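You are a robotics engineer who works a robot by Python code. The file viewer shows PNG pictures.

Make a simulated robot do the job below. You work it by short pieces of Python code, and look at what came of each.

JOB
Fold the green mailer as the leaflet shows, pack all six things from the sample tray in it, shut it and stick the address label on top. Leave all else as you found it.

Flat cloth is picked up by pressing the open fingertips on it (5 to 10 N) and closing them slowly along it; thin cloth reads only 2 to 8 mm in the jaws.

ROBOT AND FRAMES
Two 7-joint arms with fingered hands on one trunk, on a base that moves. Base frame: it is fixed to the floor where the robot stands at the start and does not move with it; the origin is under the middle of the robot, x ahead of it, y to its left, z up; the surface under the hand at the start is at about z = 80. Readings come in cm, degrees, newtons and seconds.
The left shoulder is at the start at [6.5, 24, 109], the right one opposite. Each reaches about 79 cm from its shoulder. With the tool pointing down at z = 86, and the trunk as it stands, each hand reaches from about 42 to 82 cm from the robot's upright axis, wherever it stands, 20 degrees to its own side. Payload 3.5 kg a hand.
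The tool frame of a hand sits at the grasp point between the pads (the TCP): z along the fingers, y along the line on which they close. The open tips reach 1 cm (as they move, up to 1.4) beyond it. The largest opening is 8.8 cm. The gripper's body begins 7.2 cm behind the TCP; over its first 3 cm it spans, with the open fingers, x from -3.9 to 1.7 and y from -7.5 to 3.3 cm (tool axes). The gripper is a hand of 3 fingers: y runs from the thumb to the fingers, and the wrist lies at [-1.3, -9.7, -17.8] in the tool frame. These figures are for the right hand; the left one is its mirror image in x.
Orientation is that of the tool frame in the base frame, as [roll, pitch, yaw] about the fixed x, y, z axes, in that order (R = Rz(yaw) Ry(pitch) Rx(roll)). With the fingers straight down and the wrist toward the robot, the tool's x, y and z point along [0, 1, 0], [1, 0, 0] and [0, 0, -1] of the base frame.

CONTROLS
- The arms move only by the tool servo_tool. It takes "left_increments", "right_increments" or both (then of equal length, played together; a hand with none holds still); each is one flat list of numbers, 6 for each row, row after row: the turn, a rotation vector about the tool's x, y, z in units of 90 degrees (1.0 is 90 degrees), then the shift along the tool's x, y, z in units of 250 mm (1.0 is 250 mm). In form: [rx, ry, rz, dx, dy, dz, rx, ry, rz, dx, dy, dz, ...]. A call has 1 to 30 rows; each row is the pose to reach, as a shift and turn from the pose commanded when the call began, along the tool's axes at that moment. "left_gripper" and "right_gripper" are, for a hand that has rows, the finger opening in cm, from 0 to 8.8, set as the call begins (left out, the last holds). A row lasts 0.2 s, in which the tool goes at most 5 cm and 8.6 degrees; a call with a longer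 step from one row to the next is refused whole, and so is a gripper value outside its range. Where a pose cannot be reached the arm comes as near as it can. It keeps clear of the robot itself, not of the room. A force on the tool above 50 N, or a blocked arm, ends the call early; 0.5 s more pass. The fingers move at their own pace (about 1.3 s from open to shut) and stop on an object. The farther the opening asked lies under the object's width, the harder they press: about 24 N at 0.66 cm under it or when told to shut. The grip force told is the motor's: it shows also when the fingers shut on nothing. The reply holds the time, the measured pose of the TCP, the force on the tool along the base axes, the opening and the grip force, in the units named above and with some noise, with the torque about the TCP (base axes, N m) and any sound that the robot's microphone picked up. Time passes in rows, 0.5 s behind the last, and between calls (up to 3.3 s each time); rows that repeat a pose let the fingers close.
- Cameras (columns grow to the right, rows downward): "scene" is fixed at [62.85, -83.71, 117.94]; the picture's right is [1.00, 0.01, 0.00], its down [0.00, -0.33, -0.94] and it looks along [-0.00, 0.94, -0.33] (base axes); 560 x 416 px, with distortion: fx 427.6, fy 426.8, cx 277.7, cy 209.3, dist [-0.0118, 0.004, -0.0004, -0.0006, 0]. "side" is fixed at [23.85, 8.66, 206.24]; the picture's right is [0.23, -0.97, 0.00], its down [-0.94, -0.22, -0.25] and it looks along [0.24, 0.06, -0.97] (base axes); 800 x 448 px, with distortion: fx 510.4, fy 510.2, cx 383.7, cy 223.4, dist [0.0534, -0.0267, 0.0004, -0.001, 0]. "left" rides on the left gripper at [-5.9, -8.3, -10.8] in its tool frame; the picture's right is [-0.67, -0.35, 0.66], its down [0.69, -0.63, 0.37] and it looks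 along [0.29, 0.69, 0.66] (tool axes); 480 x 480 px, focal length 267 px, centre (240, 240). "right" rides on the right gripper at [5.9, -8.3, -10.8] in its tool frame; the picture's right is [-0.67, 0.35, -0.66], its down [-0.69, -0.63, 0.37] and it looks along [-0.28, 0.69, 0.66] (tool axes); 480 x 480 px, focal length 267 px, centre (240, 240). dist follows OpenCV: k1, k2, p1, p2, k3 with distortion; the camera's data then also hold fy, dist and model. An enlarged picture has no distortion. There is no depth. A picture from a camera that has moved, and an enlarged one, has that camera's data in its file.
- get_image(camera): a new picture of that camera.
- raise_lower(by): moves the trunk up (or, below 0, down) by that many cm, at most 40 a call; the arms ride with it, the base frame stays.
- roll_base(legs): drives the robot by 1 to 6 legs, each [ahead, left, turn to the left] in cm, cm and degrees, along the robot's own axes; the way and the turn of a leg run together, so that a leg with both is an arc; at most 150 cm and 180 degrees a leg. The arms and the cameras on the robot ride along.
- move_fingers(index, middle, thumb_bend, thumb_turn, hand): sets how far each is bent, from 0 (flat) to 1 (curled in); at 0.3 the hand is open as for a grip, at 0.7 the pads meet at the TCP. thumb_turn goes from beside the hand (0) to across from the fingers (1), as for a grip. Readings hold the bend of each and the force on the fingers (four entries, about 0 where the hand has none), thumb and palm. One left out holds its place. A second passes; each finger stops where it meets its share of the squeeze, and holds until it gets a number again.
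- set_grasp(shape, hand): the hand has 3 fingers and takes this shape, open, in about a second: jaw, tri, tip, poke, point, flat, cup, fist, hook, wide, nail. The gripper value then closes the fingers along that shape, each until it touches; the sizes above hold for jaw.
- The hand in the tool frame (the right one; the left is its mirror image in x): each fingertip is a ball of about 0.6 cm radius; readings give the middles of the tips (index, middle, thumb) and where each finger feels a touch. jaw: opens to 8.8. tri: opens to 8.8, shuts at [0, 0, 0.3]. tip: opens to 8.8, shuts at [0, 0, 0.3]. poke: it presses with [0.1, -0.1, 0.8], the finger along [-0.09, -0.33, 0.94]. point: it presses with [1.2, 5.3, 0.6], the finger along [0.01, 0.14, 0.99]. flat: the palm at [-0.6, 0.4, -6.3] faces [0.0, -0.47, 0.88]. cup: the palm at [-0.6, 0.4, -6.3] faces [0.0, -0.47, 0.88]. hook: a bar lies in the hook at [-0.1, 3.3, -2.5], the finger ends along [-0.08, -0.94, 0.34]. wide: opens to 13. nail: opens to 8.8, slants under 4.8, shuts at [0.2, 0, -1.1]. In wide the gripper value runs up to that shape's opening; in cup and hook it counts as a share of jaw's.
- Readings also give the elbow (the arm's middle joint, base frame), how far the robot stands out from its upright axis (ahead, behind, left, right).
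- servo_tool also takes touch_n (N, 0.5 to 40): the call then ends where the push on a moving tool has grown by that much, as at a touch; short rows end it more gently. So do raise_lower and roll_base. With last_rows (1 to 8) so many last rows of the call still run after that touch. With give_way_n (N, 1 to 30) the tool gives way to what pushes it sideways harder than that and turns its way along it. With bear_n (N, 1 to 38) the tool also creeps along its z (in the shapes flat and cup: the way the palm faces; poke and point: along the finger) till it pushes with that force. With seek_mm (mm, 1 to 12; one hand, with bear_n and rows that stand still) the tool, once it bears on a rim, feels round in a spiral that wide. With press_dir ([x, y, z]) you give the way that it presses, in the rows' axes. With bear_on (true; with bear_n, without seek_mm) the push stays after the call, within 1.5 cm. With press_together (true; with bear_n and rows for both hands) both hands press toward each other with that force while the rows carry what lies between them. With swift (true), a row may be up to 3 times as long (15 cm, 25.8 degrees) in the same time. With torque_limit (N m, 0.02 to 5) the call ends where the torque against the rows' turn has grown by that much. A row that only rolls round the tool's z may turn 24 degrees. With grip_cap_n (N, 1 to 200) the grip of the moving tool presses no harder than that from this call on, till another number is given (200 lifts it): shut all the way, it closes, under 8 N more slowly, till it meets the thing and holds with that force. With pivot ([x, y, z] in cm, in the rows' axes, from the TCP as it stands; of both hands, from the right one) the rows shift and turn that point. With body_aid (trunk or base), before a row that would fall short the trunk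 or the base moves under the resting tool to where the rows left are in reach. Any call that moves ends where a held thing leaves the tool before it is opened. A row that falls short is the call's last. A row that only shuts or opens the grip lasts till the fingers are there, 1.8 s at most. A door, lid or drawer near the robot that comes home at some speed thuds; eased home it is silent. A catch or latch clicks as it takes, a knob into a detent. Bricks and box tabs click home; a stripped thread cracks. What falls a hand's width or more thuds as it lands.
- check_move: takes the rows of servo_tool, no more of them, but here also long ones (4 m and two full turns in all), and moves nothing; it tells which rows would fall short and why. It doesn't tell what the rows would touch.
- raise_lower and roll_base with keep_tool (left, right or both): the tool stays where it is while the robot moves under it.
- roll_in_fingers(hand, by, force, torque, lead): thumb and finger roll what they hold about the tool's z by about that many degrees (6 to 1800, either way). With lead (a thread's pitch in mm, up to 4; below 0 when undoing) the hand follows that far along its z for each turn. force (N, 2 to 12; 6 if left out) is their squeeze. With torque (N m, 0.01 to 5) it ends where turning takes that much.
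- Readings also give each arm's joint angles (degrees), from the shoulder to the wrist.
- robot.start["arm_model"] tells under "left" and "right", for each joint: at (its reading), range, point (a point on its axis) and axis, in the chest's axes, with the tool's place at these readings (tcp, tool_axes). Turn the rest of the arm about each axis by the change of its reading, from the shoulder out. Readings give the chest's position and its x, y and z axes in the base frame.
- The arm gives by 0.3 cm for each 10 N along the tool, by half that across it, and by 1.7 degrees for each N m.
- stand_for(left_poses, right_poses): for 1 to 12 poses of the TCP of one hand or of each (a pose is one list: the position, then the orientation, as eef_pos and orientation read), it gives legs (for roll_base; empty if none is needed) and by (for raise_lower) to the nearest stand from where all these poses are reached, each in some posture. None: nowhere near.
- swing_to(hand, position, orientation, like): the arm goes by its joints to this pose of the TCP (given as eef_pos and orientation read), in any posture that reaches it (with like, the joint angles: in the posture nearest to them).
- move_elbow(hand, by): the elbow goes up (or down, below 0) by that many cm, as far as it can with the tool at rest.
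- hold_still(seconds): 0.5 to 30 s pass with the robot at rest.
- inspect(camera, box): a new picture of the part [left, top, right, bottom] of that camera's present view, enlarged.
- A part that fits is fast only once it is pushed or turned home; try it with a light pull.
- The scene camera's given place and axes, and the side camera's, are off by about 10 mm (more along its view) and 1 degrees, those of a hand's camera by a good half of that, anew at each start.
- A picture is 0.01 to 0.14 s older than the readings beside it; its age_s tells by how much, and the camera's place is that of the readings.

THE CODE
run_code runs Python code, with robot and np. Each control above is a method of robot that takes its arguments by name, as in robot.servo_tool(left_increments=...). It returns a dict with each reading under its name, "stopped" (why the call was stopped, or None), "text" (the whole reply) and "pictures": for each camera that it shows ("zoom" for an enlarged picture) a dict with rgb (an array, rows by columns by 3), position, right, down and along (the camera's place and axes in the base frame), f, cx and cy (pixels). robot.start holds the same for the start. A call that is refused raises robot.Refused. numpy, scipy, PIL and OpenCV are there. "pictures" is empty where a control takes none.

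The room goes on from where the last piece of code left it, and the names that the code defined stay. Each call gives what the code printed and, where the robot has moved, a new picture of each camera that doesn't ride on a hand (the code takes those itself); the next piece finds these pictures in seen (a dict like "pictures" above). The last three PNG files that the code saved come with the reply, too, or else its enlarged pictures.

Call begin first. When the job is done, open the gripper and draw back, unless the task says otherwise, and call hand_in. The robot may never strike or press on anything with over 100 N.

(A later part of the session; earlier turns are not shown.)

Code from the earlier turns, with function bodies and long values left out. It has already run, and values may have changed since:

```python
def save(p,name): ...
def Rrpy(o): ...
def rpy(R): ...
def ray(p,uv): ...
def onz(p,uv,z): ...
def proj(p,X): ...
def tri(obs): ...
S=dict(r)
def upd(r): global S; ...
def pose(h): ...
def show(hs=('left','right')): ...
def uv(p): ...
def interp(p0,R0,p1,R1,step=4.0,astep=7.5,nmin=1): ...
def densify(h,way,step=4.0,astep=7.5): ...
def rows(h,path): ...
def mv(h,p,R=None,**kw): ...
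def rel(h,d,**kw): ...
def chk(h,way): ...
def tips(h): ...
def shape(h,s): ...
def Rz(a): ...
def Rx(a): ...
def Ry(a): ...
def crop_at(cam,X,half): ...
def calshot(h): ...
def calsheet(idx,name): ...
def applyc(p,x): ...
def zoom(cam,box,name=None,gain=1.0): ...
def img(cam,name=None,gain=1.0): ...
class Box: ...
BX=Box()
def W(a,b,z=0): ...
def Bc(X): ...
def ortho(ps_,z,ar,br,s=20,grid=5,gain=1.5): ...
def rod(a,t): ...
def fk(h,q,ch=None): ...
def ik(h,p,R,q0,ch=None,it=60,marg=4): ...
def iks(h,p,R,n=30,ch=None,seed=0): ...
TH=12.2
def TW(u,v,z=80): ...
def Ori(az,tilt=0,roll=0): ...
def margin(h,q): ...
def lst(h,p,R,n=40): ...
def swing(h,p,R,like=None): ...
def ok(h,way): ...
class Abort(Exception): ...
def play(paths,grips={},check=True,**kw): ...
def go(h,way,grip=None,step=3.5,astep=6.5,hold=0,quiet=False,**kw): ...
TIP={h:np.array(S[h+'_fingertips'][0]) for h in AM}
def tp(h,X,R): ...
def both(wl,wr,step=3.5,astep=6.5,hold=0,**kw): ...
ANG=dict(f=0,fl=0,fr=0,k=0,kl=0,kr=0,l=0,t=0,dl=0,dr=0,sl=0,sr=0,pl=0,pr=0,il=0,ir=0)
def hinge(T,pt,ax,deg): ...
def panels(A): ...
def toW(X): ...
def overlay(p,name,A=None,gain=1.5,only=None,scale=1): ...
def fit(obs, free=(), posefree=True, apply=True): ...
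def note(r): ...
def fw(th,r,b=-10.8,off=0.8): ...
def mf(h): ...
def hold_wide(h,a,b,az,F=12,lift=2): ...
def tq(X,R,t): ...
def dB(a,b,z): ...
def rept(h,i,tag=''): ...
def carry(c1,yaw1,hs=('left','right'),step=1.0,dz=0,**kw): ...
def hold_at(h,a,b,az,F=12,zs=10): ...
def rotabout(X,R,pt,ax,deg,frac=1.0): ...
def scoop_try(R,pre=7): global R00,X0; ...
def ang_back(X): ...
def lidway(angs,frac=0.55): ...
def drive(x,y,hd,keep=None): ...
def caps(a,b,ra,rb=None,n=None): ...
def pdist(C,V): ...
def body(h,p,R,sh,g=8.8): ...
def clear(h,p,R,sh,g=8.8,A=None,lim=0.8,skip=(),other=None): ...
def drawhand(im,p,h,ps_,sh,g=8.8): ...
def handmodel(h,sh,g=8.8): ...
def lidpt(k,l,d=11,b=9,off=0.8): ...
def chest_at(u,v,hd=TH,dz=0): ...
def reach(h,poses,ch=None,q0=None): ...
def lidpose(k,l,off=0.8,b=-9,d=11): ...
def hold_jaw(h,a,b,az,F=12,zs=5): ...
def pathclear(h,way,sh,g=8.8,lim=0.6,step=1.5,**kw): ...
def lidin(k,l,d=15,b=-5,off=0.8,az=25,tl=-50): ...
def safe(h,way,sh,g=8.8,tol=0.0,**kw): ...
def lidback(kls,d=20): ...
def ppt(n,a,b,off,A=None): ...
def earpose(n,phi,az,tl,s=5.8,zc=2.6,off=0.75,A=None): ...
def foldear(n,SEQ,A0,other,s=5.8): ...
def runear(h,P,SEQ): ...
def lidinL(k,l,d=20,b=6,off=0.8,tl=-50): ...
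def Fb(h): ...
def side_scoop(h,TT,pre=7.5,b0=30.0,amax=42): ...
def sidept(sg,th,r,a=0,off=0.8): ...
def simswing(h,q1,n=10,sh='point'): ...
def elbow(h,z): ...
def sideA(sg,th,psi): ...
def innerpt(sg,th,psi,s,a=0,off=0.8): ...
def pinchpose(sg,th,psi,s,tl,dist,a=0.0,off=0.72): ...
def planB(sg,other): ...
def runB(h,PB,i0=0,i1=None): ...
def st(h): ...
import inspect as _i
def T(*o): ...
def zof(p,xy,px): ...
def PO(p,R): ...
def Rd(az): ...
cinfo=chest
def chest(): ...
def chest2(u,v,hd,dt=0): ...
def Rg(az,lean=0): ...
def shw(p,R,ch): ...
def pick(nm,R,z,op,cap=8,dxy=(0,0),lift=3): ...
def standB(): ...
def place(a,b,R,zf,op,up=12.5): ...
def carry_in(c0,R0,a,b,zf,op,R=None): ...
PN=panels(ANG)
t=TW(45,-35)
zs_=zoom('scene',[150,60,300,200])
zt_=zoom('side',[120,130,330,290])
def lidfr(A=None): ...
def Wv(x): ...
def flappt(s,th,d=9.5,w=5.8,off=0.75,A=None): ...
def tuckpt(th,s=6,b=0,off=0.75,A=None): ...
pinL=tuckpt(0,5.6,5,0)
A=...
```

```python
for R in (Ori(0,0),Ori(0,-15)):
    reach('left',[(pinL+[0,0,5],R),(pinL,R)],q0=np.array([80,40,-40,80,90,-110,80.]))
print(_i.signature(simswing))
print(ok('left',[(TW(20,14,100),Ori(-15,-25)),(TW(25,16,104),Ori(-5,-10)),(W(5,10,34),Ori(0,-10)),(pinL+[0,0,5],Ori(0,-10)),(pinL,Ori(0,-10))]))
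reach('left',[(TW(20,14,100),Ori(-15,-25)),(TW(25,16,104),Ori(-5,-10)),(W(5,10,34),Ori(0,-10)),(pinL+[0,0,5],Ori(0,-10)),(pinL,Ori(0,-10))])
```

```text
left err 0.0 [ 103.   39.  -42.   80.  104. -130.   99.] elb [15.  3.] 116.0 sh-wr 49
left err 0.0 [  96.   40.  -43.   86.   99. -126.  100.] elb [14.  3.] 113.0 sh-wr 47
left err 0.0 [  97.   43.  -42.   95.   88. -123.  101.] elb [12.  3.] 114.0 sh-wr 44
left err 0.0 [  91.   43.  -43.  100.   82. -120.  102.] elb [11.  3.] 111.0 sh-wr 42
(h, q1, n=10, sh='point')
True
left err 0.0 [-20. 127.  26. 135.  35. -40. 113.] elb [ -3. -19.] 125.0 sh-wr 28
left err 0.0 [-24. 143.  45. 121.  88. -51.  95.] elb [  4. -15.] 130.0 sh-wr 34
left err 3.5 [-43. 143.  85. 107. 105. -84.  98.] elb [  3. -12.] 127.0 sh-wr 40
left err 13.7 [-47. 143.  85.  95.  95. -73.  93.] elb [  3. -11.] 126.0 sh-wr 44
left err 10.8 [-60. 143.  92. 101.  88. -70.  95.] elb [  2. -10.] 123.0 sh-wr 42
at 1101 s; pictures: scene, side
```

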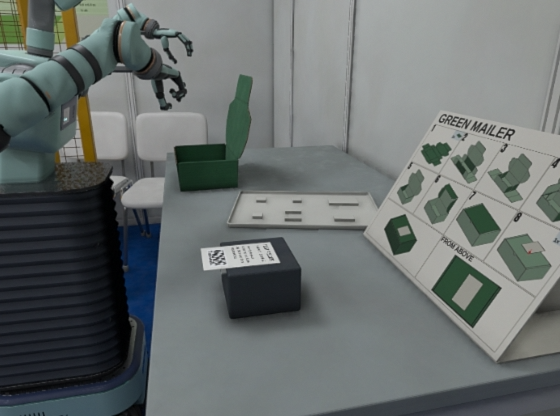

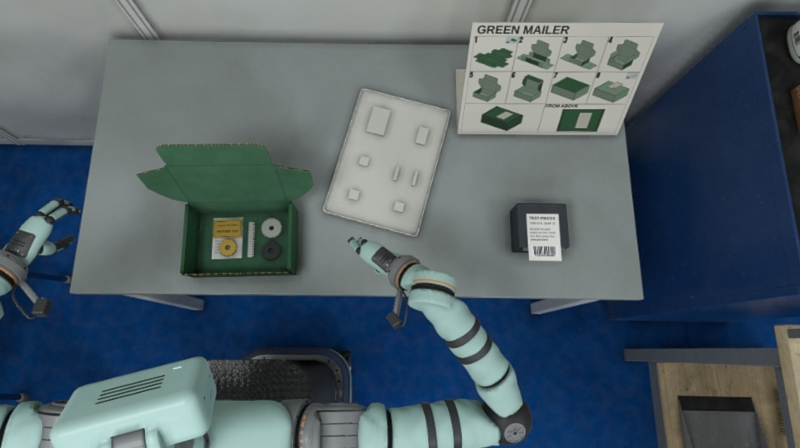

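```python
pT,RT=W(4,16,38),Ori(0,-10)
q1,e=ik('left',pT,RT,np.array([85,50,-35,100,90,-115,95.]),it=150); print(q1,e)
simswing('left',q1,sh='jaw')
```

```text
[  96.29   66.77  -34.32  112.89  118.26 -132.73  109.15] 0.0017394347961696185
tcp [20.  8.] 116.0 wr [14. -7.] 128.0 elb [ -7. -24.] 120.0 []
tcp [18.  9.] 117.0 wr [13. -7.] 129.0 elb [ -8. -23.] 117.0 []
tcp [16. 10.] 116.0 wr [11. -5.] 129.0 elb [ -8. -22.] 116.0 []
tcp [16. 11.] 116.0 wr [11. -4.] 129.0 elb [ -8. -20.] 114.0 []
tcp [16. 12.] 116.0 wr [11. -2.] 129.0 elb [ -7. -17.] 113.0 []
tcp [17. 13.] 115.0 wr [12. -1.] 130.0 elb [ -6. -14.] 112.0 []
tcp [19. 14.] 115.0 wr [14.  1.] 130.0 elb [ -5. -11.] 113.0 []
tcp [21. 15.] 116.0 wr [17.  2.] 131.0 elb [-3. -8.] 114.0 []
tcp [23. 16.] 117.0 wr [21.  3.] 132.0 elb [-1. -6.] 115.0 []
tcp [25. 16.] 118.0 wr [25.  3.] 134.0 elb [ 2. -4.] 118.0 []
at 1101 s; pictures: none, as the robot has not moved
```

```python
swing('left',pT,RT,like=[float(x) for x in q1]); print(S['left_joint angles'])
shape('right','point')
RL=Ori(0,0)
way=[(pinL+[0,0,5.5],RL),(pinL,RL)]
pathclear('left',way,'jaw',4,lim=1.0)
go('left',way[:1],grip=4.0); go('left',way[1:],step=1.5,touch_n=3,hold=1)
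print(S['left_contact_force'],S['left_joint angles'])
go('left',[(pinL,RL)],grip=0,grip_cap_n=12,hold=6); print(S['left_grip_width'],S['left_finger forces'],S['left_contact_force'])
zs_=zoom('scene',[150,30,300,200]); overlay(zs_,'a.png',only=('l','t','dl','dr'))
```

```text
None [103.0, 72.2, -44.7, 113.9, 116.3, -122.0, 105.5]
[103.0, 72.2, -44.7, 113.9, 116.3, -122.0, 105.5]
pathclear {}
[-0.9, -0.6, -0.3] [102.9, 45.5, -53.8, 86.7, 102.5, -116.9, 99.2]
0.0 [2.2, 0.8, 0.1, 0.0, 3.3, 0.0] [0.7, 0.1, -0.3]
at 1112 s; pictures: scene, side, a.png
```

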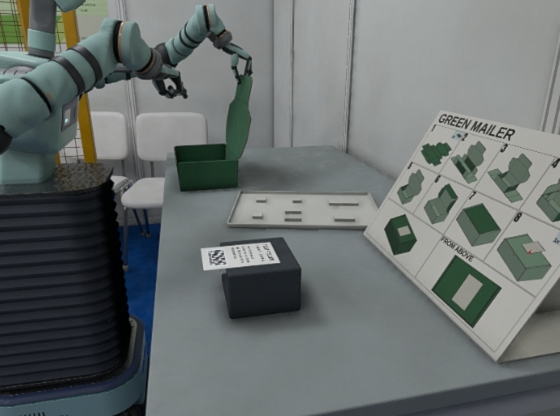

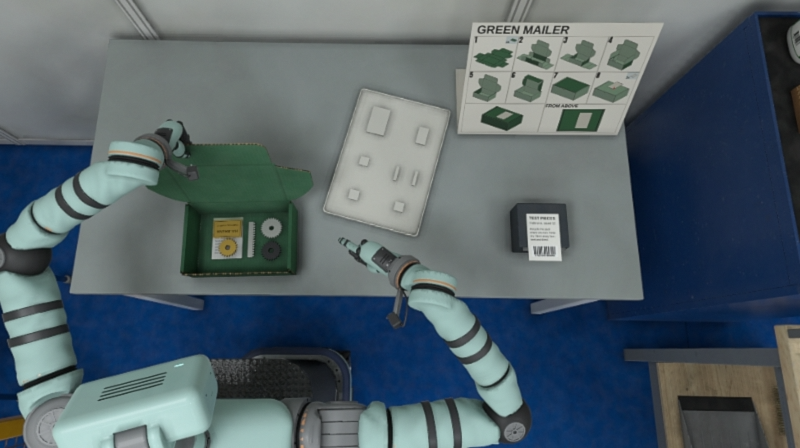

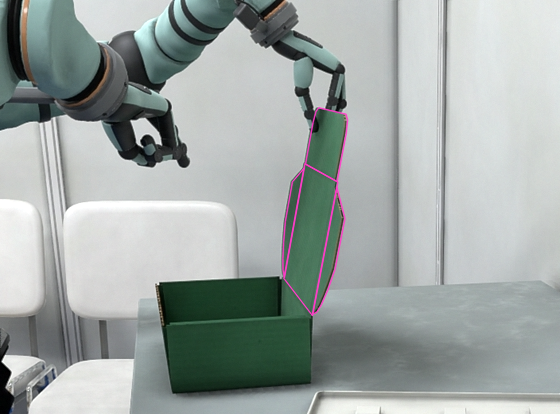

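```python
upd(robot.hold_still(seconds=1)); print(S['left_finger forces'],S['left_grip_width'])
RR=Ori(92,-42)
pre=[tp('right',flappt(-1,0,w=13,off=2.2),RR),tp('right',flappt(-1,0,off=2.2),RR)]
safe('right',pre,'point')
go('right',pre); print(uv(np.array(S['right_elbow'])),S['right_elbow'][2])
def arc(h,s,R,ths,**kw):
    for i in range(0,len(ths)):
        go(h,[tp(h,flappt(s,th,**kw),R) for th in ths[i]],step=1.0,hold=2,quiet=True)
        o='left' if h=='right' else 'right'
        print(ths[i][-1],'F',np.round(Fb(h),1),'ff',S[h+'_finger forces'],'| other',np.round(Fb(o),1),S[o+'_finger forces'],S['stopped'])
arc('right',-1,RR,[[0,10],[20,30],[40,50,60]])
zt_=zoom('side',[120,130,330,290]); zs_=zoom('scene',[150,30,300,200]); A=dict(ANG,dr=60)
overlay(zs_,'a.png',A=A,only=('l','t','dl','dr','k')); overlay(zt_,'b.png',A=A,only=('k','l','t','dl','dr','f'))
```

```text
[5.9, 4.1, 0.1, 0.0, 10.1, 0.1] 0.07
pathclear {}
Traceback (most recent call last):
  File "code167", line 5, in <module>
    go('right',pre); print(uv(np.array(S['right_elbow'])),S['right_elbow'][2])
    ~~^^^^^^^^^^^^^
  File "code22", line 20, in go
    r=play({h:path},{h:grip},**kw)
  File "code22", line 9, in play
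    if 'fall short' in t: raise Abort('of %d: '%len(idx)+t.split('fingertips')[0])
                          ^^^^^^^^^^^^^^^^^^^^^^^^^^^^^^^^^^^^^^^^^^^^^^^^^^^^^^^^
Abort: of 11: right hand would fall short: row 8, 9 (row 8: joint 5 at its end (1 is at the shoulder); short by 1.1 cm and 2.0 degrees; another posture of the arm reaches the last pose; with body_aid the robot looks for a place from which the rows are in reach)
right
at 1113 s; pictures: scene, side
```

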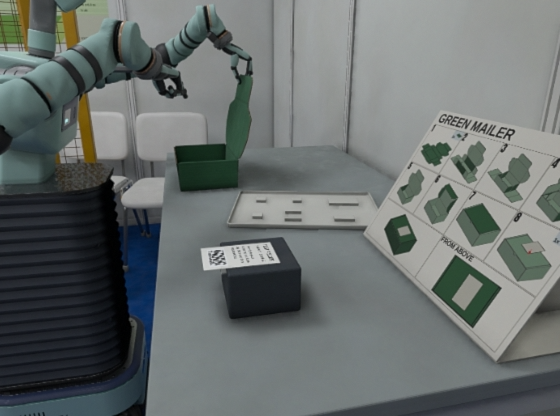

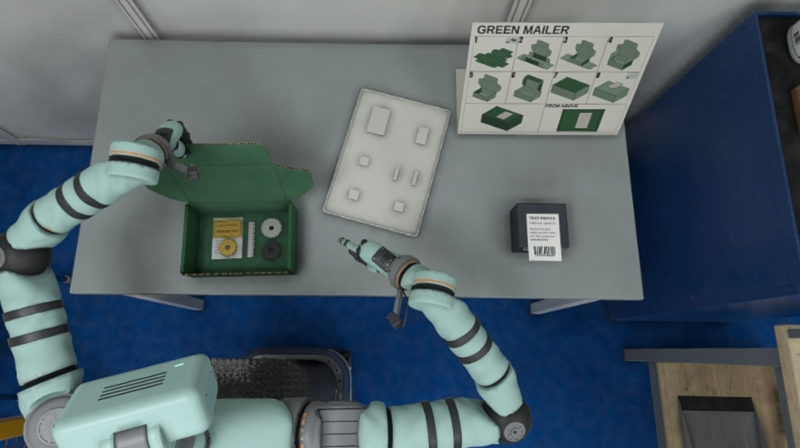

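```python
for az,tl in [(80,-40),(75,-35),(70,-35),(65,-30)]:
    R=Ori(az,tl)
    way=[tp('right',flappt(-1,0,w=11,off=3.0),R),tp('right',flappt(-1,0,off=3.0),R)]+[tp('right',flappt(-1,th),R) for th in (0,30,60,90,120)]
    print(az,tl,ok('right',way), clear('right',*way[1],'point',lim=1.5), clear('right',*way[2],'point',lim=0.5))
```

```text
80 -40 True [] [(-0.5, 'index', 'dr'), (0.0, 'tip', 'dr')]
75 -35 True [(1.4, 'index', 'dr')] [(-0.6, 'index', 'dr'), (0.0, 'tip', 'dr')]
70 -35 True [(1.2, 'index', 'dr'), (1.5, 'thumb', 'dr')] [(-0.7, 'index', 'dr'), (0.0, 'tip', 'dr')]
65 -30 True [(1.0, 'index', 'dr'), (1.1, 'thumb', 'dr')] [(-0.8, 'index', 'dr'), (0.0, 'tip', 'dr')]
at 1113 s; pictures: scene, side
```

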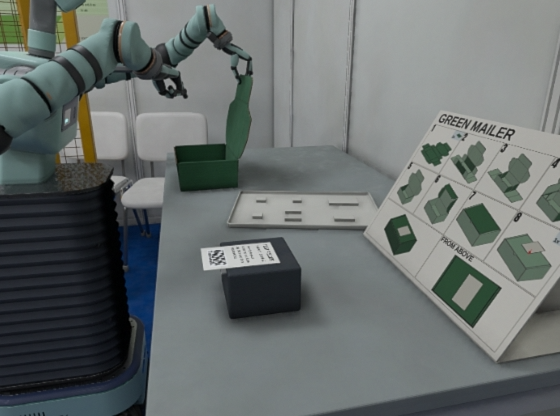

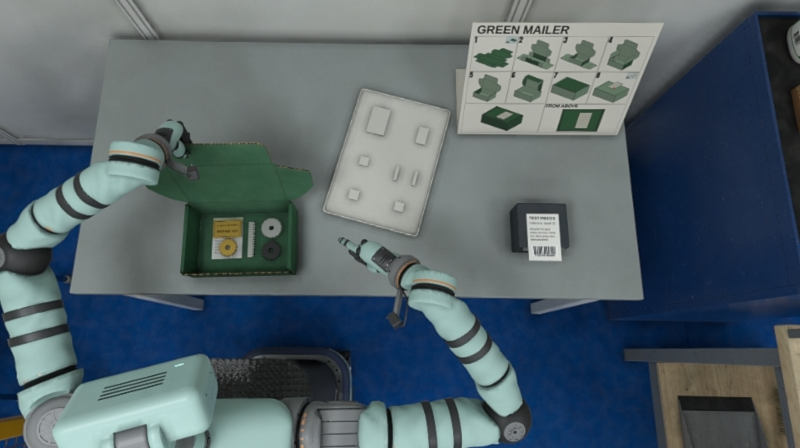

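```python
RR=Ori(80,-40)
pre=[tp('right',flappt(-1,0,w=11,off=2.8),RR),tp('right',flappt(-1,0,off=2.8),RR)]
safe('right',pre,'point')
go('right',pre); print(uv(np.array(S['right_elbow'])),S['right_elbow'][2])
def arc(h,s,R,ths,**kw):
    for i in range(0,len(ths)):
        go(h,[tp(h,flappt(s,th,**kw),R) for th in ths[i]],step=1.0,hold=2,quiet=True)
        o='left' if h=='right' else 'right'
        print(ths[i][-1],'F',np.round(Fb(h),1),'ff',S[h+'_finger forces'],'| other',np.round(Fb(o),1),S[o+'_finger forces'],S['stopped'])
arc('right',-1,RR,[[0,10],[20,30],[40,50,60]])
zt_=zoom('side',[120,130,330,290]); zs_=zoom('scene',[150,30,300,200]); A=dict(ANG,dr=60)
overlay(zs_,'a.png',A=A,only=('l','t','dl','dr','k')); overlay(zt_,'b.png',A=A,only=('k','l','t','dl','dr','f'))
```

```text
pathclear {}
[81.71 -2.74] 95.9
10 F [ 0.8  0.1 -0.5] ff [1.1, 0.1, 0.0, 0.0, 0.0, 0.1] | other [-1.3 -1.   0.1] [5.5, 5.0, 0.0, 0.0, 11.2, 0.0] None
30 F [ 0.6 -0.3 -0.4] ff [1.1, 0.0, 0.0, 0.0, 0.1, 0.0] | other [-1.  -0.7  0.1] [5.0, 6.1, 0.0, 0.0, 11.8, 0.0] None
60 F [ 0.7 -0.6 -0.2] ff [1.2, 0.1, 0.1, 0.1, 0.1, 0.0] | other [-1.2 -0.2  0.1] [3.8, 7.6, 0.0, 0.1, 12.2, 0.1] None
at 1120 s; pictures: scene, side, a.png, b.png
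```

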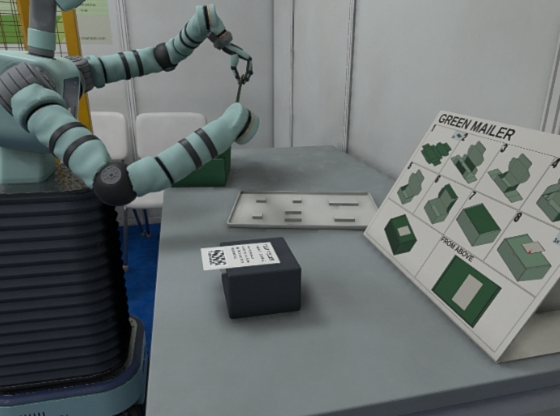

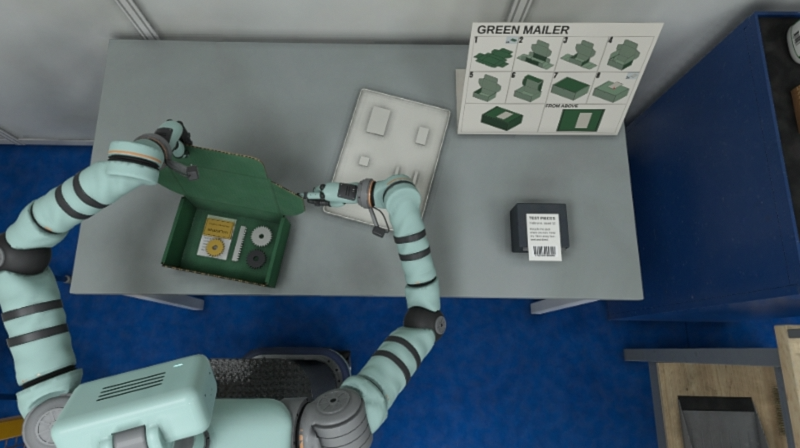

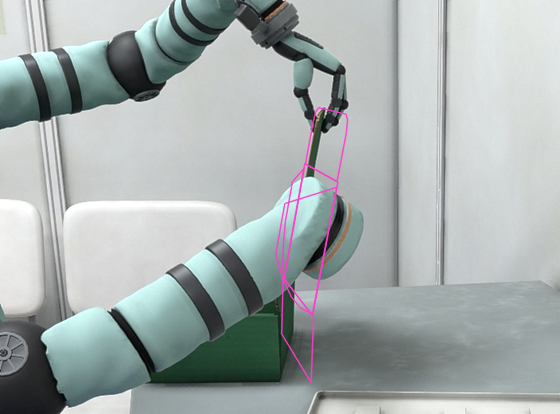

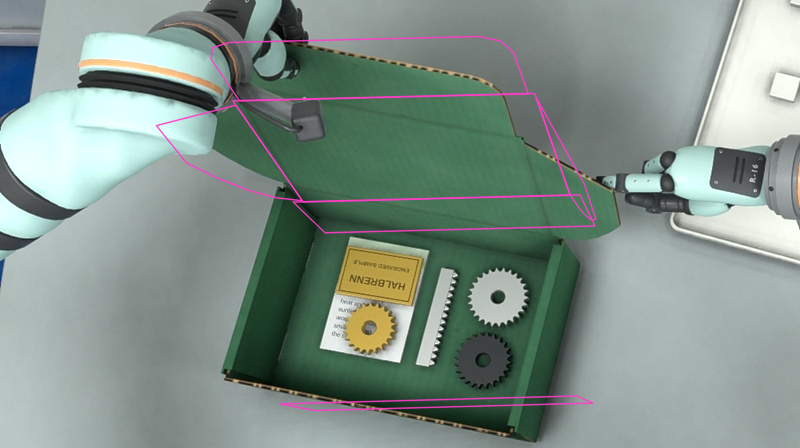

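```python
p,R=pose('right')
go('right',[(p+(W(2.5,0,0)-W(0,0,0)),R),(p+(W(2.5,-8,0)-W(0,0,0)),R),(p+(W(-6,-14,6)-W(0,0,0)),R)],step=2)
print(Fb('left'))
zt_=zoom('side',[120,150,330,300],'b.png',gain=1.5); zs_=zoom('scene',[150,60,300,200],'a.png',gain=1.5)
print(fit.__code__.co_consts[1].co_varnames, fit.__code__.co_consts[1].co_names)
```

```text
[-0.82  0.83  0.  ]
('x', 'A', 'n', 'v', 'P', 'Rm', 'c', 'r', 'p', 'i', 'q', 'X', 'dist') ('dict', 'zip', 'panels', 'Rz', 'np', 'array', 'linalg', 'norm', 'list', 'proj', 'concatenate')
at 1124 s; pictures: scene, side, b.png, a.png
```

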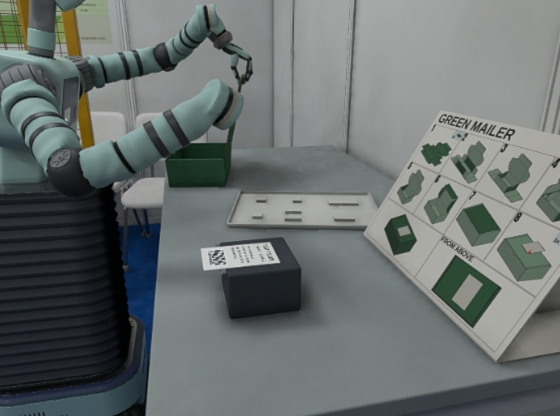

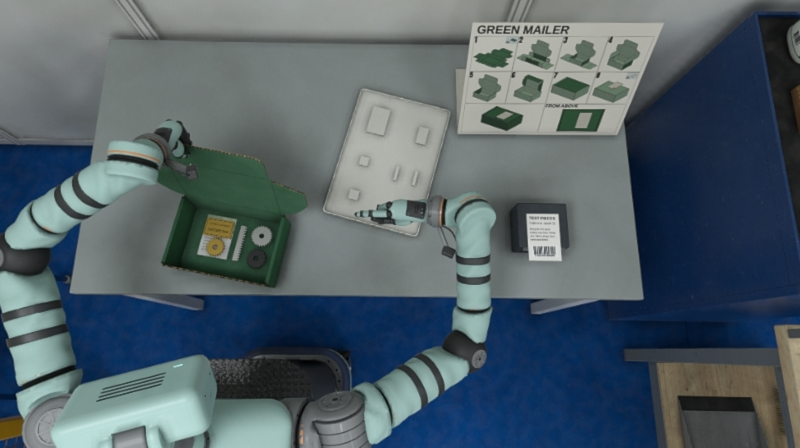

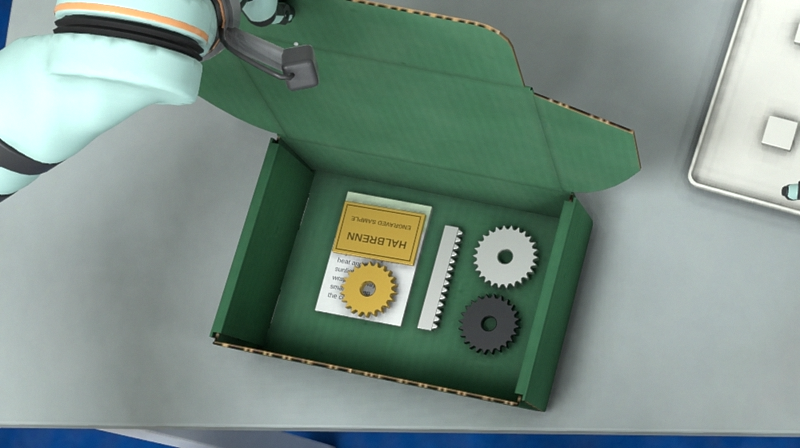

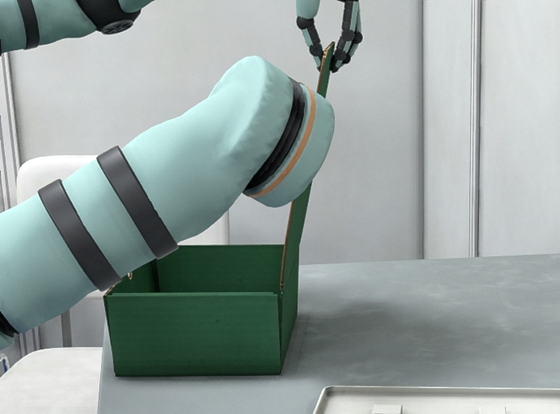

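```python
zref=zoom('side',[130,150,330,300])
REF={'grey':Bc(onz(zref,(520,232),81.0)),'blk':Bc(onz(zref,(519,300),81.0)),'yel':Bc(onz(zref,(390,290),81.42)),
     'fr0':Bc(onz(zref,(593,373),80.0)),'br0':Bc(onz(zref,(598,180),80.0)),'tl_f':Bc(onz(zref,(251,361),88.4)),'tl_b':Bc(onz(zref,(266,161),88.4))}
print(REF)
def refit(p,obs,apply=True):
    X=np.array([REF[k][:2] for k in obs]); Y=np.array([onz(p,q,80+REF[k][2])[:2] for k,q in obs.items()])
    xm,ym=X.mean(0),Y.mean(0); Hm=(X-xm).T@(Y-ym); th=np.arctan2(Hm[0,1]-Hm[1,0],Hm[0,0]+Hm[1,1])
    Rm=np.array([[np.cos(th),-np.sin(th)],[np.sin(th),np.cos(th)]]); c=ym-Rm@xm
    print('c',c,'uv',uv(np.r_[c,80]),'yaw',round(np.degrees(th),2),'res',np.round(np.linalg.norm((Rm@X.T).T+c-Y,axis=1),2))
    if apply: BX.c=np.r_[c,80.]; BX.yaw=float(np.degrees(th))
BX0=(BX.c.copy(),BX.yaw)
refit(zt_,{'grey':(505,257),'blk':(489,324),'yel':(369,289),'fr0':(545,411),'br0':(593,223),'tl_f':(211,332),'tl_b':(272,140)})
print([uv(W(a,b,0)) for a,b in [(-8.15,-12.5),(-8.15,12.5)]], Bc(pose('left')[0]))
overlay(zt_,'b.png',only=('k','l','t','dl','dr','f','sr','sl'))
```

```text
{'grey': array([ 3.6 , -6.34,  1.  ]), 'blk': array([-2.25, -6.4 ,  1.  ]), 'yel': array([-1.19,  4.27,  1.42]), 'fr0': array([ -8.41, -12.5 ,   0.  ]), 'br0': array([  8.26, -12.71,   0.  ]), 'tl_f': array([-7.98, 12.74,  8.4 ]), 'tl_b': array([ 8.21, 12.61,  8.4 ])}
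c [40.25 50.7 ] uv [38.48 11.86] yaw 1.89 res [0.09 0.08 0.22 0.16 0.19 0.11 0.13]
[array([49.32,  1.61]), array([24.72,  6.08])] [13.39  5.19 29.12]
at 1124 s; pictures: b.png
```

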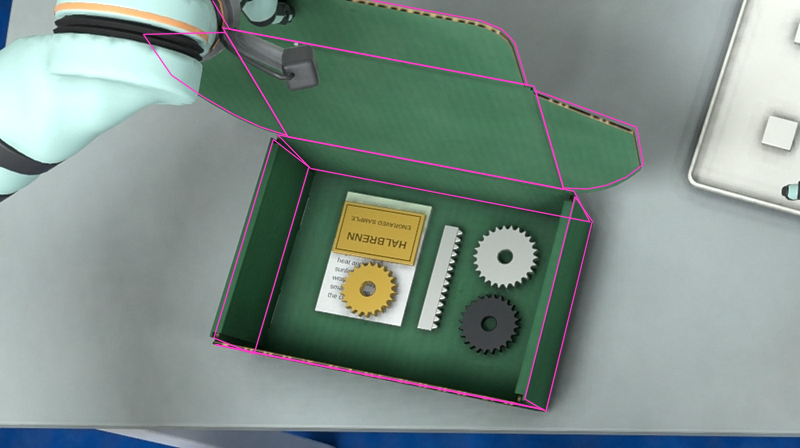

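```python
Rq=Ori(45,-40); piv=pose('left')[0]
X0=flappt(-1,0,w=4,off=-2.5); X1=flappt(-1,0,w=4,off=-0.75)
pre=[tp('right',X0+(W(-3,-3,0)-W(0,0,0)),Rq),tp('right',X0,Rq)]
safe('right',pre,'point'); go('right',pre)
def rz_about(X,piv,deg):
    d=X-piv; return np.array([piv[0],piv[1],0])+Rz(deg)@np.array([d[0],d[1],0])+np.array([0,0,X[2]])
go('right',[tp('right',rz_about(X1,piv,g),Rq) for g in (0,3,6,9,12)],step=0.7,hold=2); print(Fb('right'),Fb('left'),S['right_finger forces'])
go('right',[tp('right',rz_about(X0,piv,10)+(W(-3,-3,0)-W(0,0,0)),Rq),(TW(72,14,104),Ori(60,-30))],step=2)
zt_=zoom('side',[120,150,330,300],'b.png',gain=1.5)
```

```text
pathclear {}
[-1.69 -0.06  0.06] [0.96 0.84 0.33] [1.7, 0.0, 0.1, 0.0, 0.1, 0.0]
at 1133 s; pictures: scene, side, b.png
```

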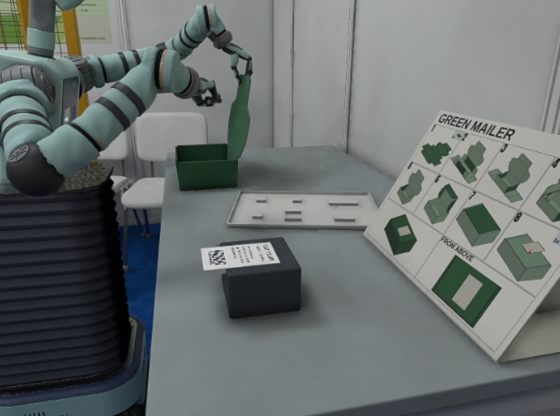

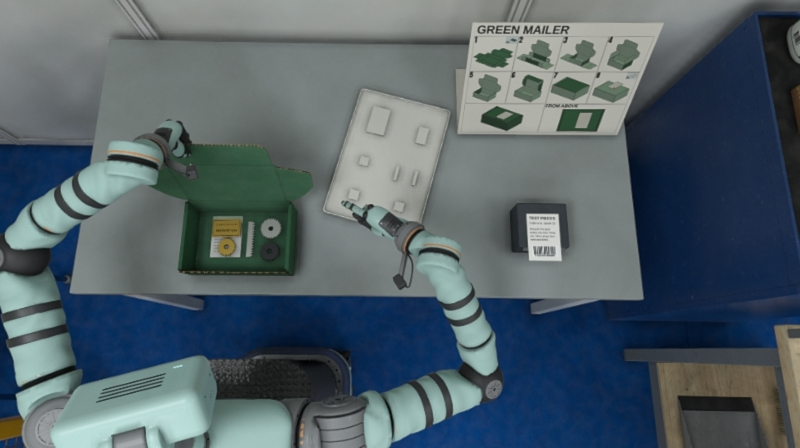

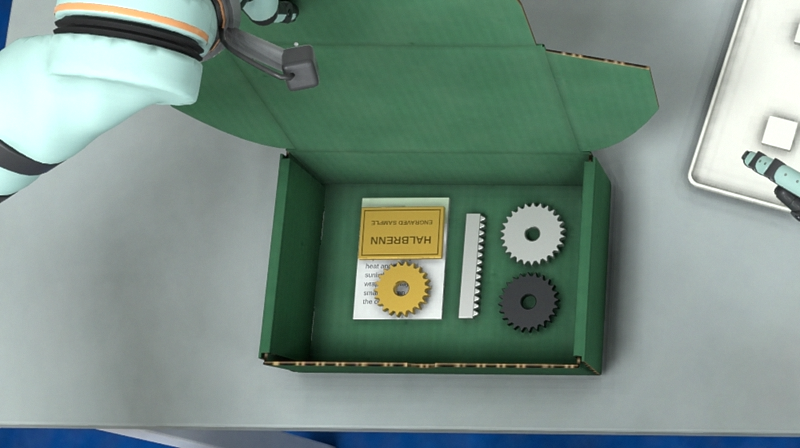

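```python
refit(zt_,{'grey':(532,234),'blk':(529,302),'yel':(402,289),'fr0':(602,375),'br0':(611,182),'tl_f':(260,354),'tl_b':(281,155)})
p,R=pose('left')
go('left',[(p,R)],grip=4,hold=4,quiet=True)
go('left',[(p+[0,0,5],R)],step=1.5)
for az in (-90,-80,-70):
    for a,b in [(-5.4,-1.2)]:
        print(az,clear('left',W(a,b,1.2),Ori(az,0),'jaw',1.5,lim=2.0))
wayL=[(W(2,8,32),Ori(-30,-5)),(W(-4,3,18),Ori(-70,0)),(W(-5.4,-1.2,11),Ori(-85,0)),(W(-5.4,-1.2,1.2),Ori(-85,0))]
pathclear('left',wayL,'jaw',1.5,lim=1.5); print(ok('left',wayL)); reach('left',wayL)
```

```text
c [41.67 48.26] uv [41.16 12.74] yaw 12.89 res [0.11 0.1  0.15 0.09 0.11 0.11 0.07]
-90 [(0.0, 'index', 'base'), (0.0, 'middle', 'base'), (0.1, 'thumb', 'base'), (0.3, 'index', 'table'), (0.3, 'middle', 'table'), (0.4, 'thumb', 'table'), (1.5, 'index', 'f'), (1.6, 'thumb', 'f'), (2.0, 'palm', 'f')]
-80 [(0.0, 'index', 'base'), (0.0, 'middle', 'base'), (0.1, 'thumb', 'base'), (0.3, 'index', 'table'), (0.3, 'middle', 'table'), (0.4, 'thumb', 'table'), (1.1, 'thumb', 'f'), (1.8, 'index', 'f')]
-70 [(0.0, 'index', 'base'), (0.0, 'middle', 'base'), (0.1, 'thumb', 'base'), (0.3, 'index', 'table'), (0.3, 'middle', 'table'), (0.4, 'thumb', 'table'), (0.7, 'thumb', 'f')]
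pathclear {('index', 'base'): (0.0, 31), ('middle', 'base'): (0.0, 31), ('thumb', 'base'): (0.1, 31), ('index', 'table'): (0.3, 31), ('middle', 'table'): (0.3, 31), ('thumb', 'table'): (0.4, 31), ('thumb', 'f'): (1.4, 31)}
True
left err 0.0 [  90.   62.  -36.  115.  113. -107.   76.] elb [ 3. -2.] 114.0 sh-wr 36
left err 0.0 [ 68.  50. -33. 121. 112. -98.  37.] elb [ 5. -2.] 102.0 sh-wr 34
left err 0.0 [ 61.  39. -37. 117. 106. -97.  20.] elb [ 9. -2.] 96.0 sh-wr 36
left err 0.0 [ 48.  33. -39. 112.  93. -92.   7.] elb [ 9. -7.] 90.0 sh-wr 38
at 1136 s; pictures: scene, side
```

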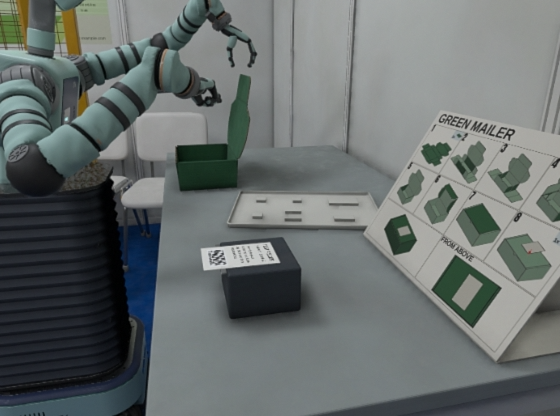

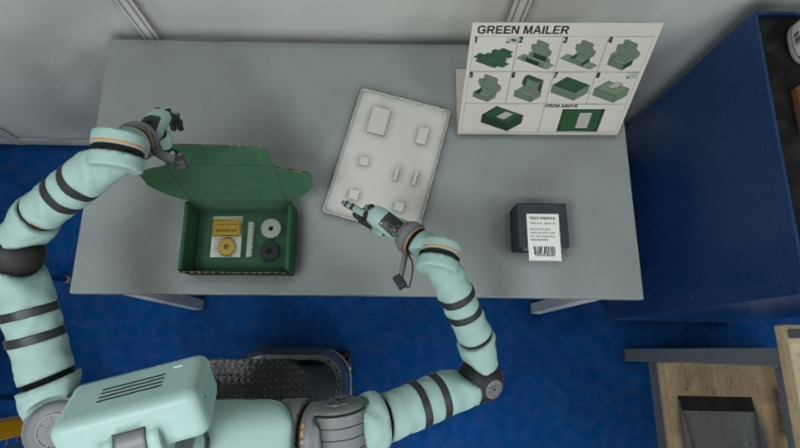

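```python
def holdfloor(h,a,b,az,F=18,op=1.5):
    R=Ori(az,0)
    go(h,[(W(a,b,2.4),R)],grip=op,step=2,touch_n=4,quiet=True)
    if S['stopped']: raise Abort('touch')
    go(h,[(W(a,b,0.9),R)],step=0.3,touch_n=3,quiet=True)
    upd(robot.servo_tool(**{h+'_increments':[0,0,0,0,0,0]*10},bear_n=F,bear_on=True))
    print(Bc(pose(h)[0]),S[h+'_contact_force'],S[h+'_finger forces'],S[h+'_grip_width'],S['stopped'])
go('left',wayL[:3],grip=1.5,grip_cap_n=200)
holdfloor('left',-5.4,-1.2,-85)
RR=Ori(80,-40)
pre=[tp('right',flappt(-1,0,d=8,w=11,off=2.8),RR),tp('right',flappt(-1,0,d=8,off=2.8),RR)]
safe('right',pre,'point'); go('right',pre)
arc('right',-1,RR,[[0,10],[20,30],[40,50]],d=8,w=6.0)
zt_=zoom('side',[120,130,330,290]); zs_=zoom('scene',[150,30,300,200]); A=dict(ANG,dr=50)
overlay(zs_,'a.png',A=A,only=('l','t','dl','dr','k')); overlay(zt_,'b.png',A=A,only=('k','l','t','dl','dr','f'))
```

```text
STOPPED stopped in row 6 (left hand): the force on the tool changed by as much as was asked; the commanded pose now lies on the row's line, as far along as the tool got
[-5.42 -1.15  1.19] [-1.9, 0.2, 18.4] [5.0, 0.1, 0.1, 0.1, 13.9, 0.0] 1.45 None
pathclear {}
10 F [ 0.3 -0.  -0.3] ff [0.6, 0.0, 0.0, 0.1, 0.0, 0.1] | other [-0.2  0.4 18.7] [9.7, 0.0, 0.0, 0.1, 9.7, 0.1] None
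30 F [ 1.6 -0.6 -0.6] ff [1.4, 0.1, 0.0, 0.0, 0.0, 0.0] | other [ 0.   0.1 17.7] [7.6, 0.0, 0.0, 0.1, 10.0, 0.0] None
50 F [ 1.8 -1.5 -0.2] ff [1.9, 0.0, 0.1, 0.0, 0.0, 0.1] | other [ 0.   0.9 18.6] [6.2, 0.0, 0.0, 0.0, 12.9, 0.0] None
at 1156 s; pictures: scene, side, a.png, b.png
```

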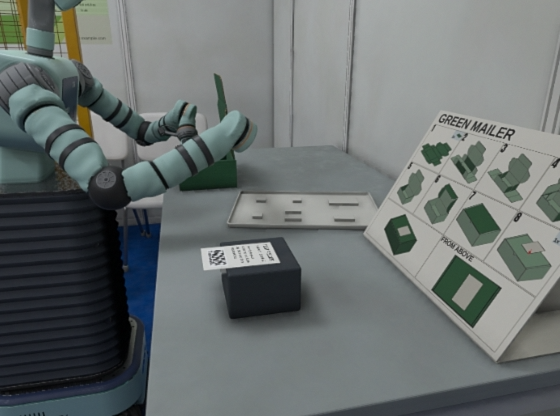

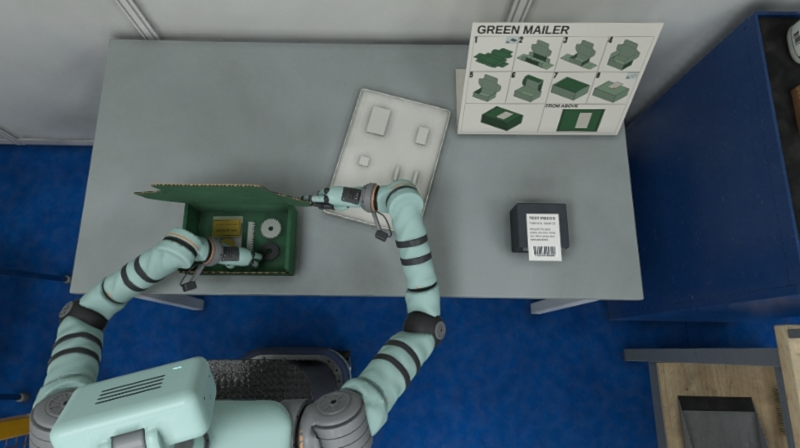

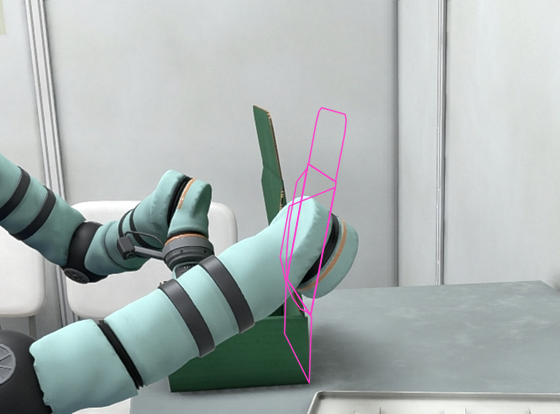

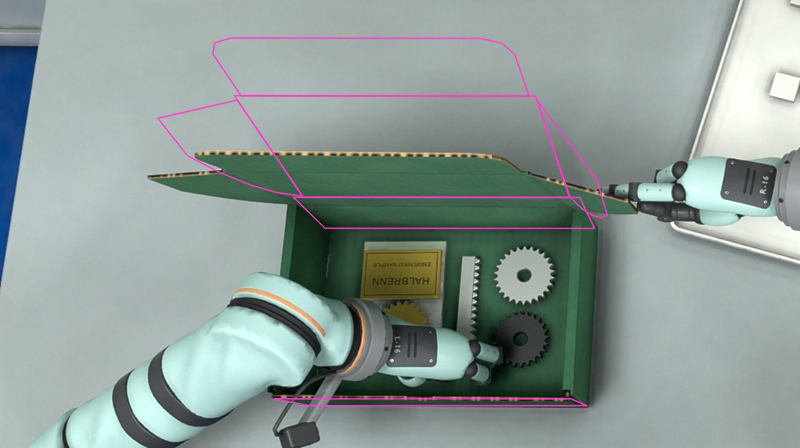

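```python
def angfit(obs,free,A0=None,apply=False):
    from scipy.optimize import least_squares
    A0=dict(A0 or ANG)
    def f(x):
        A=dict(A0,**dict(zip(free,x))); P=panels(A); r=[]
        for p,n,i,q in obs:
            X=Wv(P[n][i]); r+=list((np.ravel(proj(p,X))-np.array(q))*np.linalg.norm(X-np.array(p['position']))/p['f'])
        return r
    s=least_squares(f,[A0[k]+1.0 for k in free]); out={k:round(float(v),1) for k,v in zip(free,s.x)}
    print(out,'res',np.round(s.fun,2))
    if apply: ANG.update(out)
    return dict(A0,**out)
A1=angfit([(zt_,'dl',5,(148,177)),(zt_,'dr',5,(632,205)),(zt_,'t',4,(490,157))],('l','dr','dl'))
overlay(zs_,'a.png',A=A1,only=('l','t','dl','dr','k')); overlay(zt_,'b.png',A=A1,only=('k','l','t','dl','dr','f'))
tipR=pose('right')[0]+pose('right')[1]@TIP['right']; H,u,n=lidfr(A1); x=Bc(tipR)-H; print('d',x@u,'n',x@n,'out',-x[1]-11.45)
```

```text
{'l': 13.6, 'dr': 16.4, 'dl': -0.1} res [ 0.12  0.   -0.32 -0.1  -1.34  0.03]
d 8.9718042540008 n 0.7812826864903785 out 4.341169428721663
at 1156 s; pictures: a.png, b.png
```

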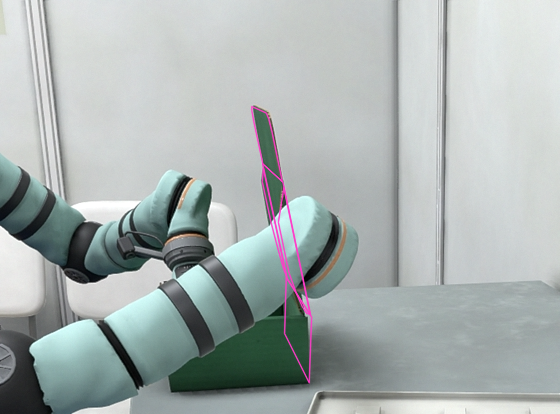

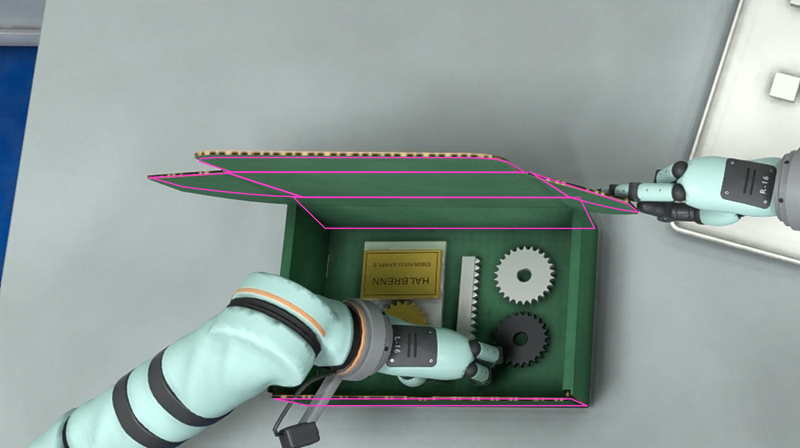

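```python
def arc2(h,s,R,ths,l0=-8.7,D=19,d=7.4,w=6.2):
    for grp in ths:
        way=[]
        for th in grp:
            A=dict(ANG,l=l0+D*max(np.cos(np.radians(th)),-0.15)); way.append(tp(h,flappt(s,th,d=d,w=w,A=A),R))
        go(h,way,step=0.8,hold=2,quiet=True)
        o='left' if h=='right' else 'right'
        print(grp[-1],'F',np.round(Fb(h),1),'ff',S[h+'_finger forces'][0],'| other',np.round(Fb(o),1),S['stopped'])
arc2('right',-1,RR,[[20],[28,36],[44,52]])
zt_=zoom('side',[120,130,330,290]); zs_=zoom('scene',[150,30,300,200]); A=dict(ANG,dr=52,l=-8.7+19*0.62)
overlay(zs_,'a.png',A=A,only=('l','t','dl','dr','k')); overlay(zt_,'b.png',A=A,only=('k','l','t','dl','dr','f'))
```

```text
20 F [1.1 0.2 0.6] ff 0.9 | other [-0.2  0.3 16.5] None
36 F [ 2.  -1.7 -0.2] ff 2.4 | other [-0.1  0.6 20.1] None
52 F [ 2.2 -2.4  0.2] ff 3.3 | other [ 0.9 -0.4 19.1] None
at 1160 s; pictures: scene, side, a.png, b.png
```

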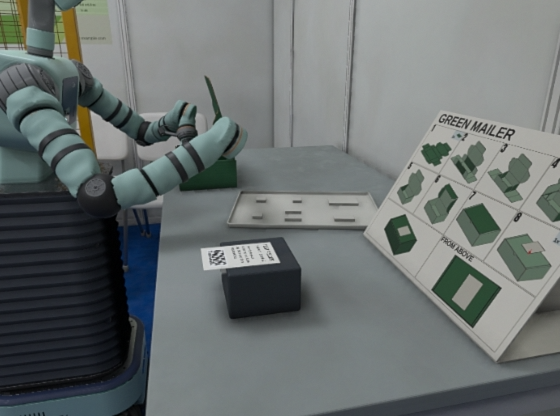

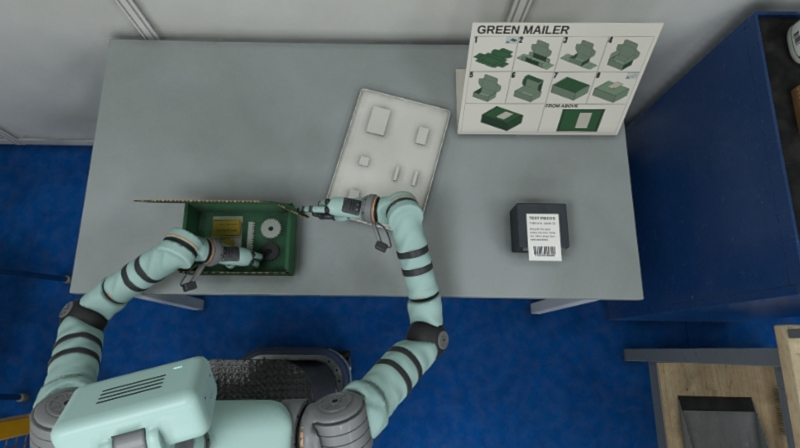

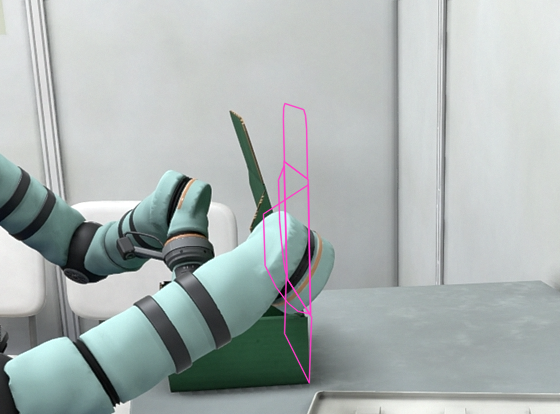

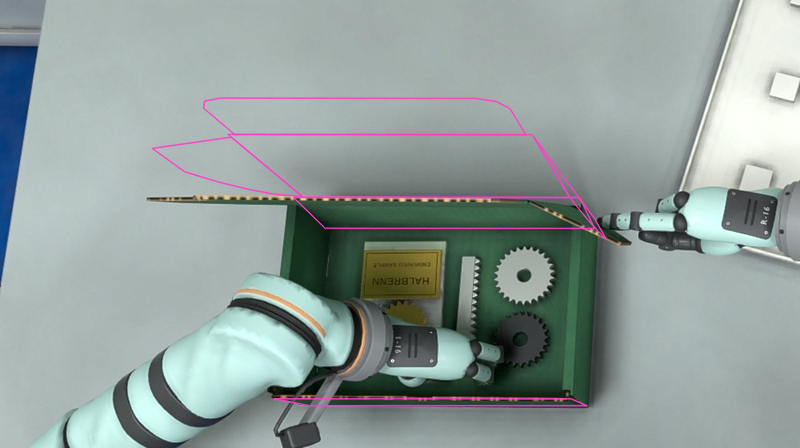

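```python
A1=angfit([(zt_,'dl',5,(147,198)),(zt_,'dr',5,(623,236))],('l','dr'))
def where(h,s,A):
    tipR=pose(h)[0]+pose(h)[1]@TIP[h]; H,u,n=lidfr(A); x=Bc(tipR)-H; o=s*x[1]-11.45; nn=x@n
    print('d %.1f w %.1f ang %.1f'%(x@u,np.hypot(o,nn),np.degrees(np.arctan2(nn,o))+np.degrees(np.arcsin(0.75/np.hypot(o,nn)))))
where('right',-1,A1)
def arc3(h,s,R,lst_,d=7.4,w=6.2):
    go(h,[tp(h,flappt(s,th,d=d,w=w,A=dict(ANG,l=l)),R) for th,l in lst_],step=0.7,hold=2,quiet=True)
    print(lst_[-1],'F',np.round(Fb(h),1),'ff',S[h+'_finger forces'][0],S['stopped'])
arc3('right',-1,RR,[(36,19),(45,18),(55,16)])
def look(A):
    global zt_,zs_
    zt_=zoom('side',[120,130,330,290]); zs_=zoom('scene',[150,30,300,200])
    overlay(zs_,'a.png',A=A,only=('l','t','dl','dr','k')); overlay(zt_,'b.png',A=A,only=('k','l','t','dl','dr','f'))
look(dict(ANG,l=16,dr=55))
```

```text
{'l': 20.8, 'dr': 24.5} res [ 0.2  -0.03  0.06  0.03]
d 8.4 w 4.8 ang 32.6
(55, 16) F [ 1.8 -2.6  2.1] ff 3.1 None
at 1162 s; pictures: scene, side, a.png, b.png
```

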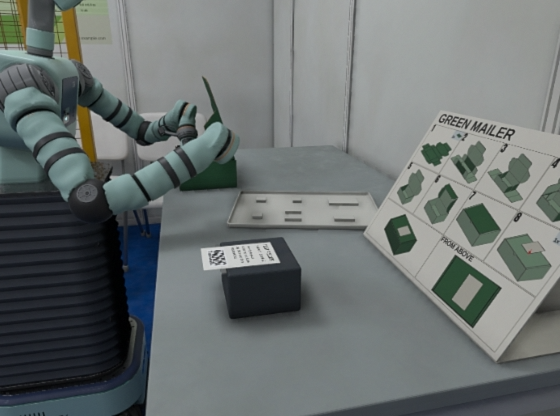

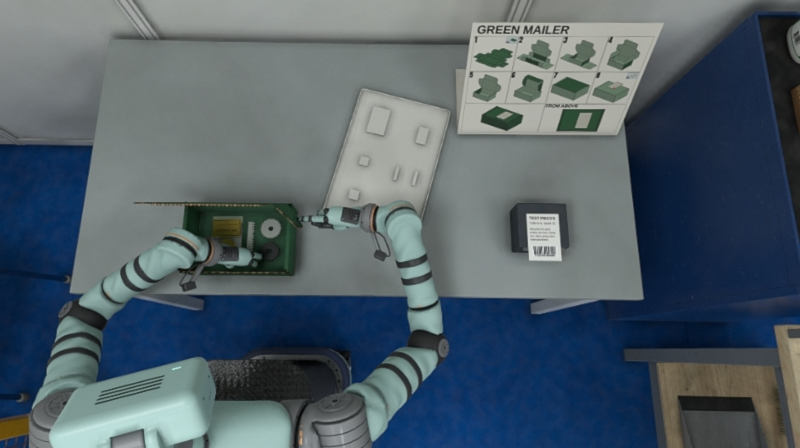

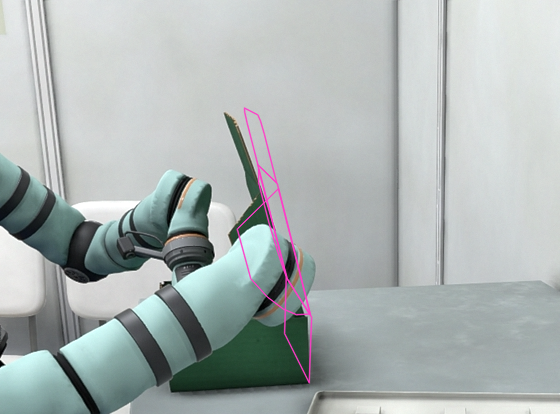

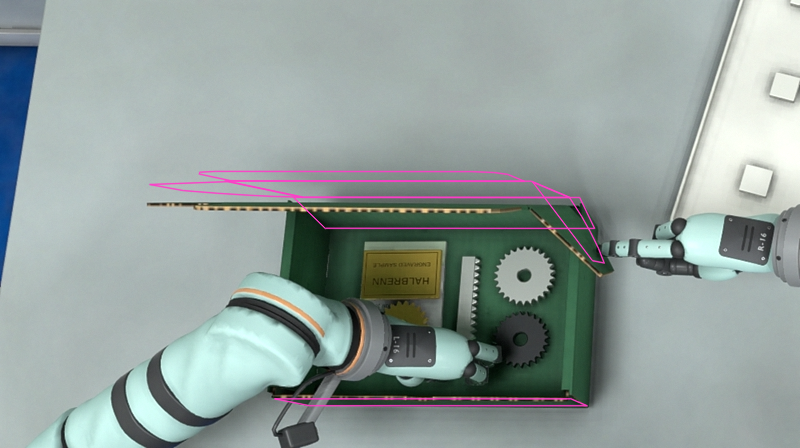

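```python
A1=angfit([(zt_,'dl',5,(147,204)),(zt_,'dr',5,(601,276)),(zs_,'t',3,(225,113))],('l','dr'))
where('right',-1,A1)
arc3('right',-1,RR,[(50,21),(58,17),(66,13),(74,9)],d=8.2,w=5.6)
look(dict(ANG,l=9,dr=74))
```

```text
{'l': 22.5, 'dr': 50.3} res [ 0.21 -0.11 -0.13 -0.16 -0.12  0.07]
d 7.9 w 5.7 ang 50.2
(74, 9) F [ 0.3 -2.1 -0.9] ff 2.1 None
at 1164 s; pictures: scene, side, a.png, b.png
```

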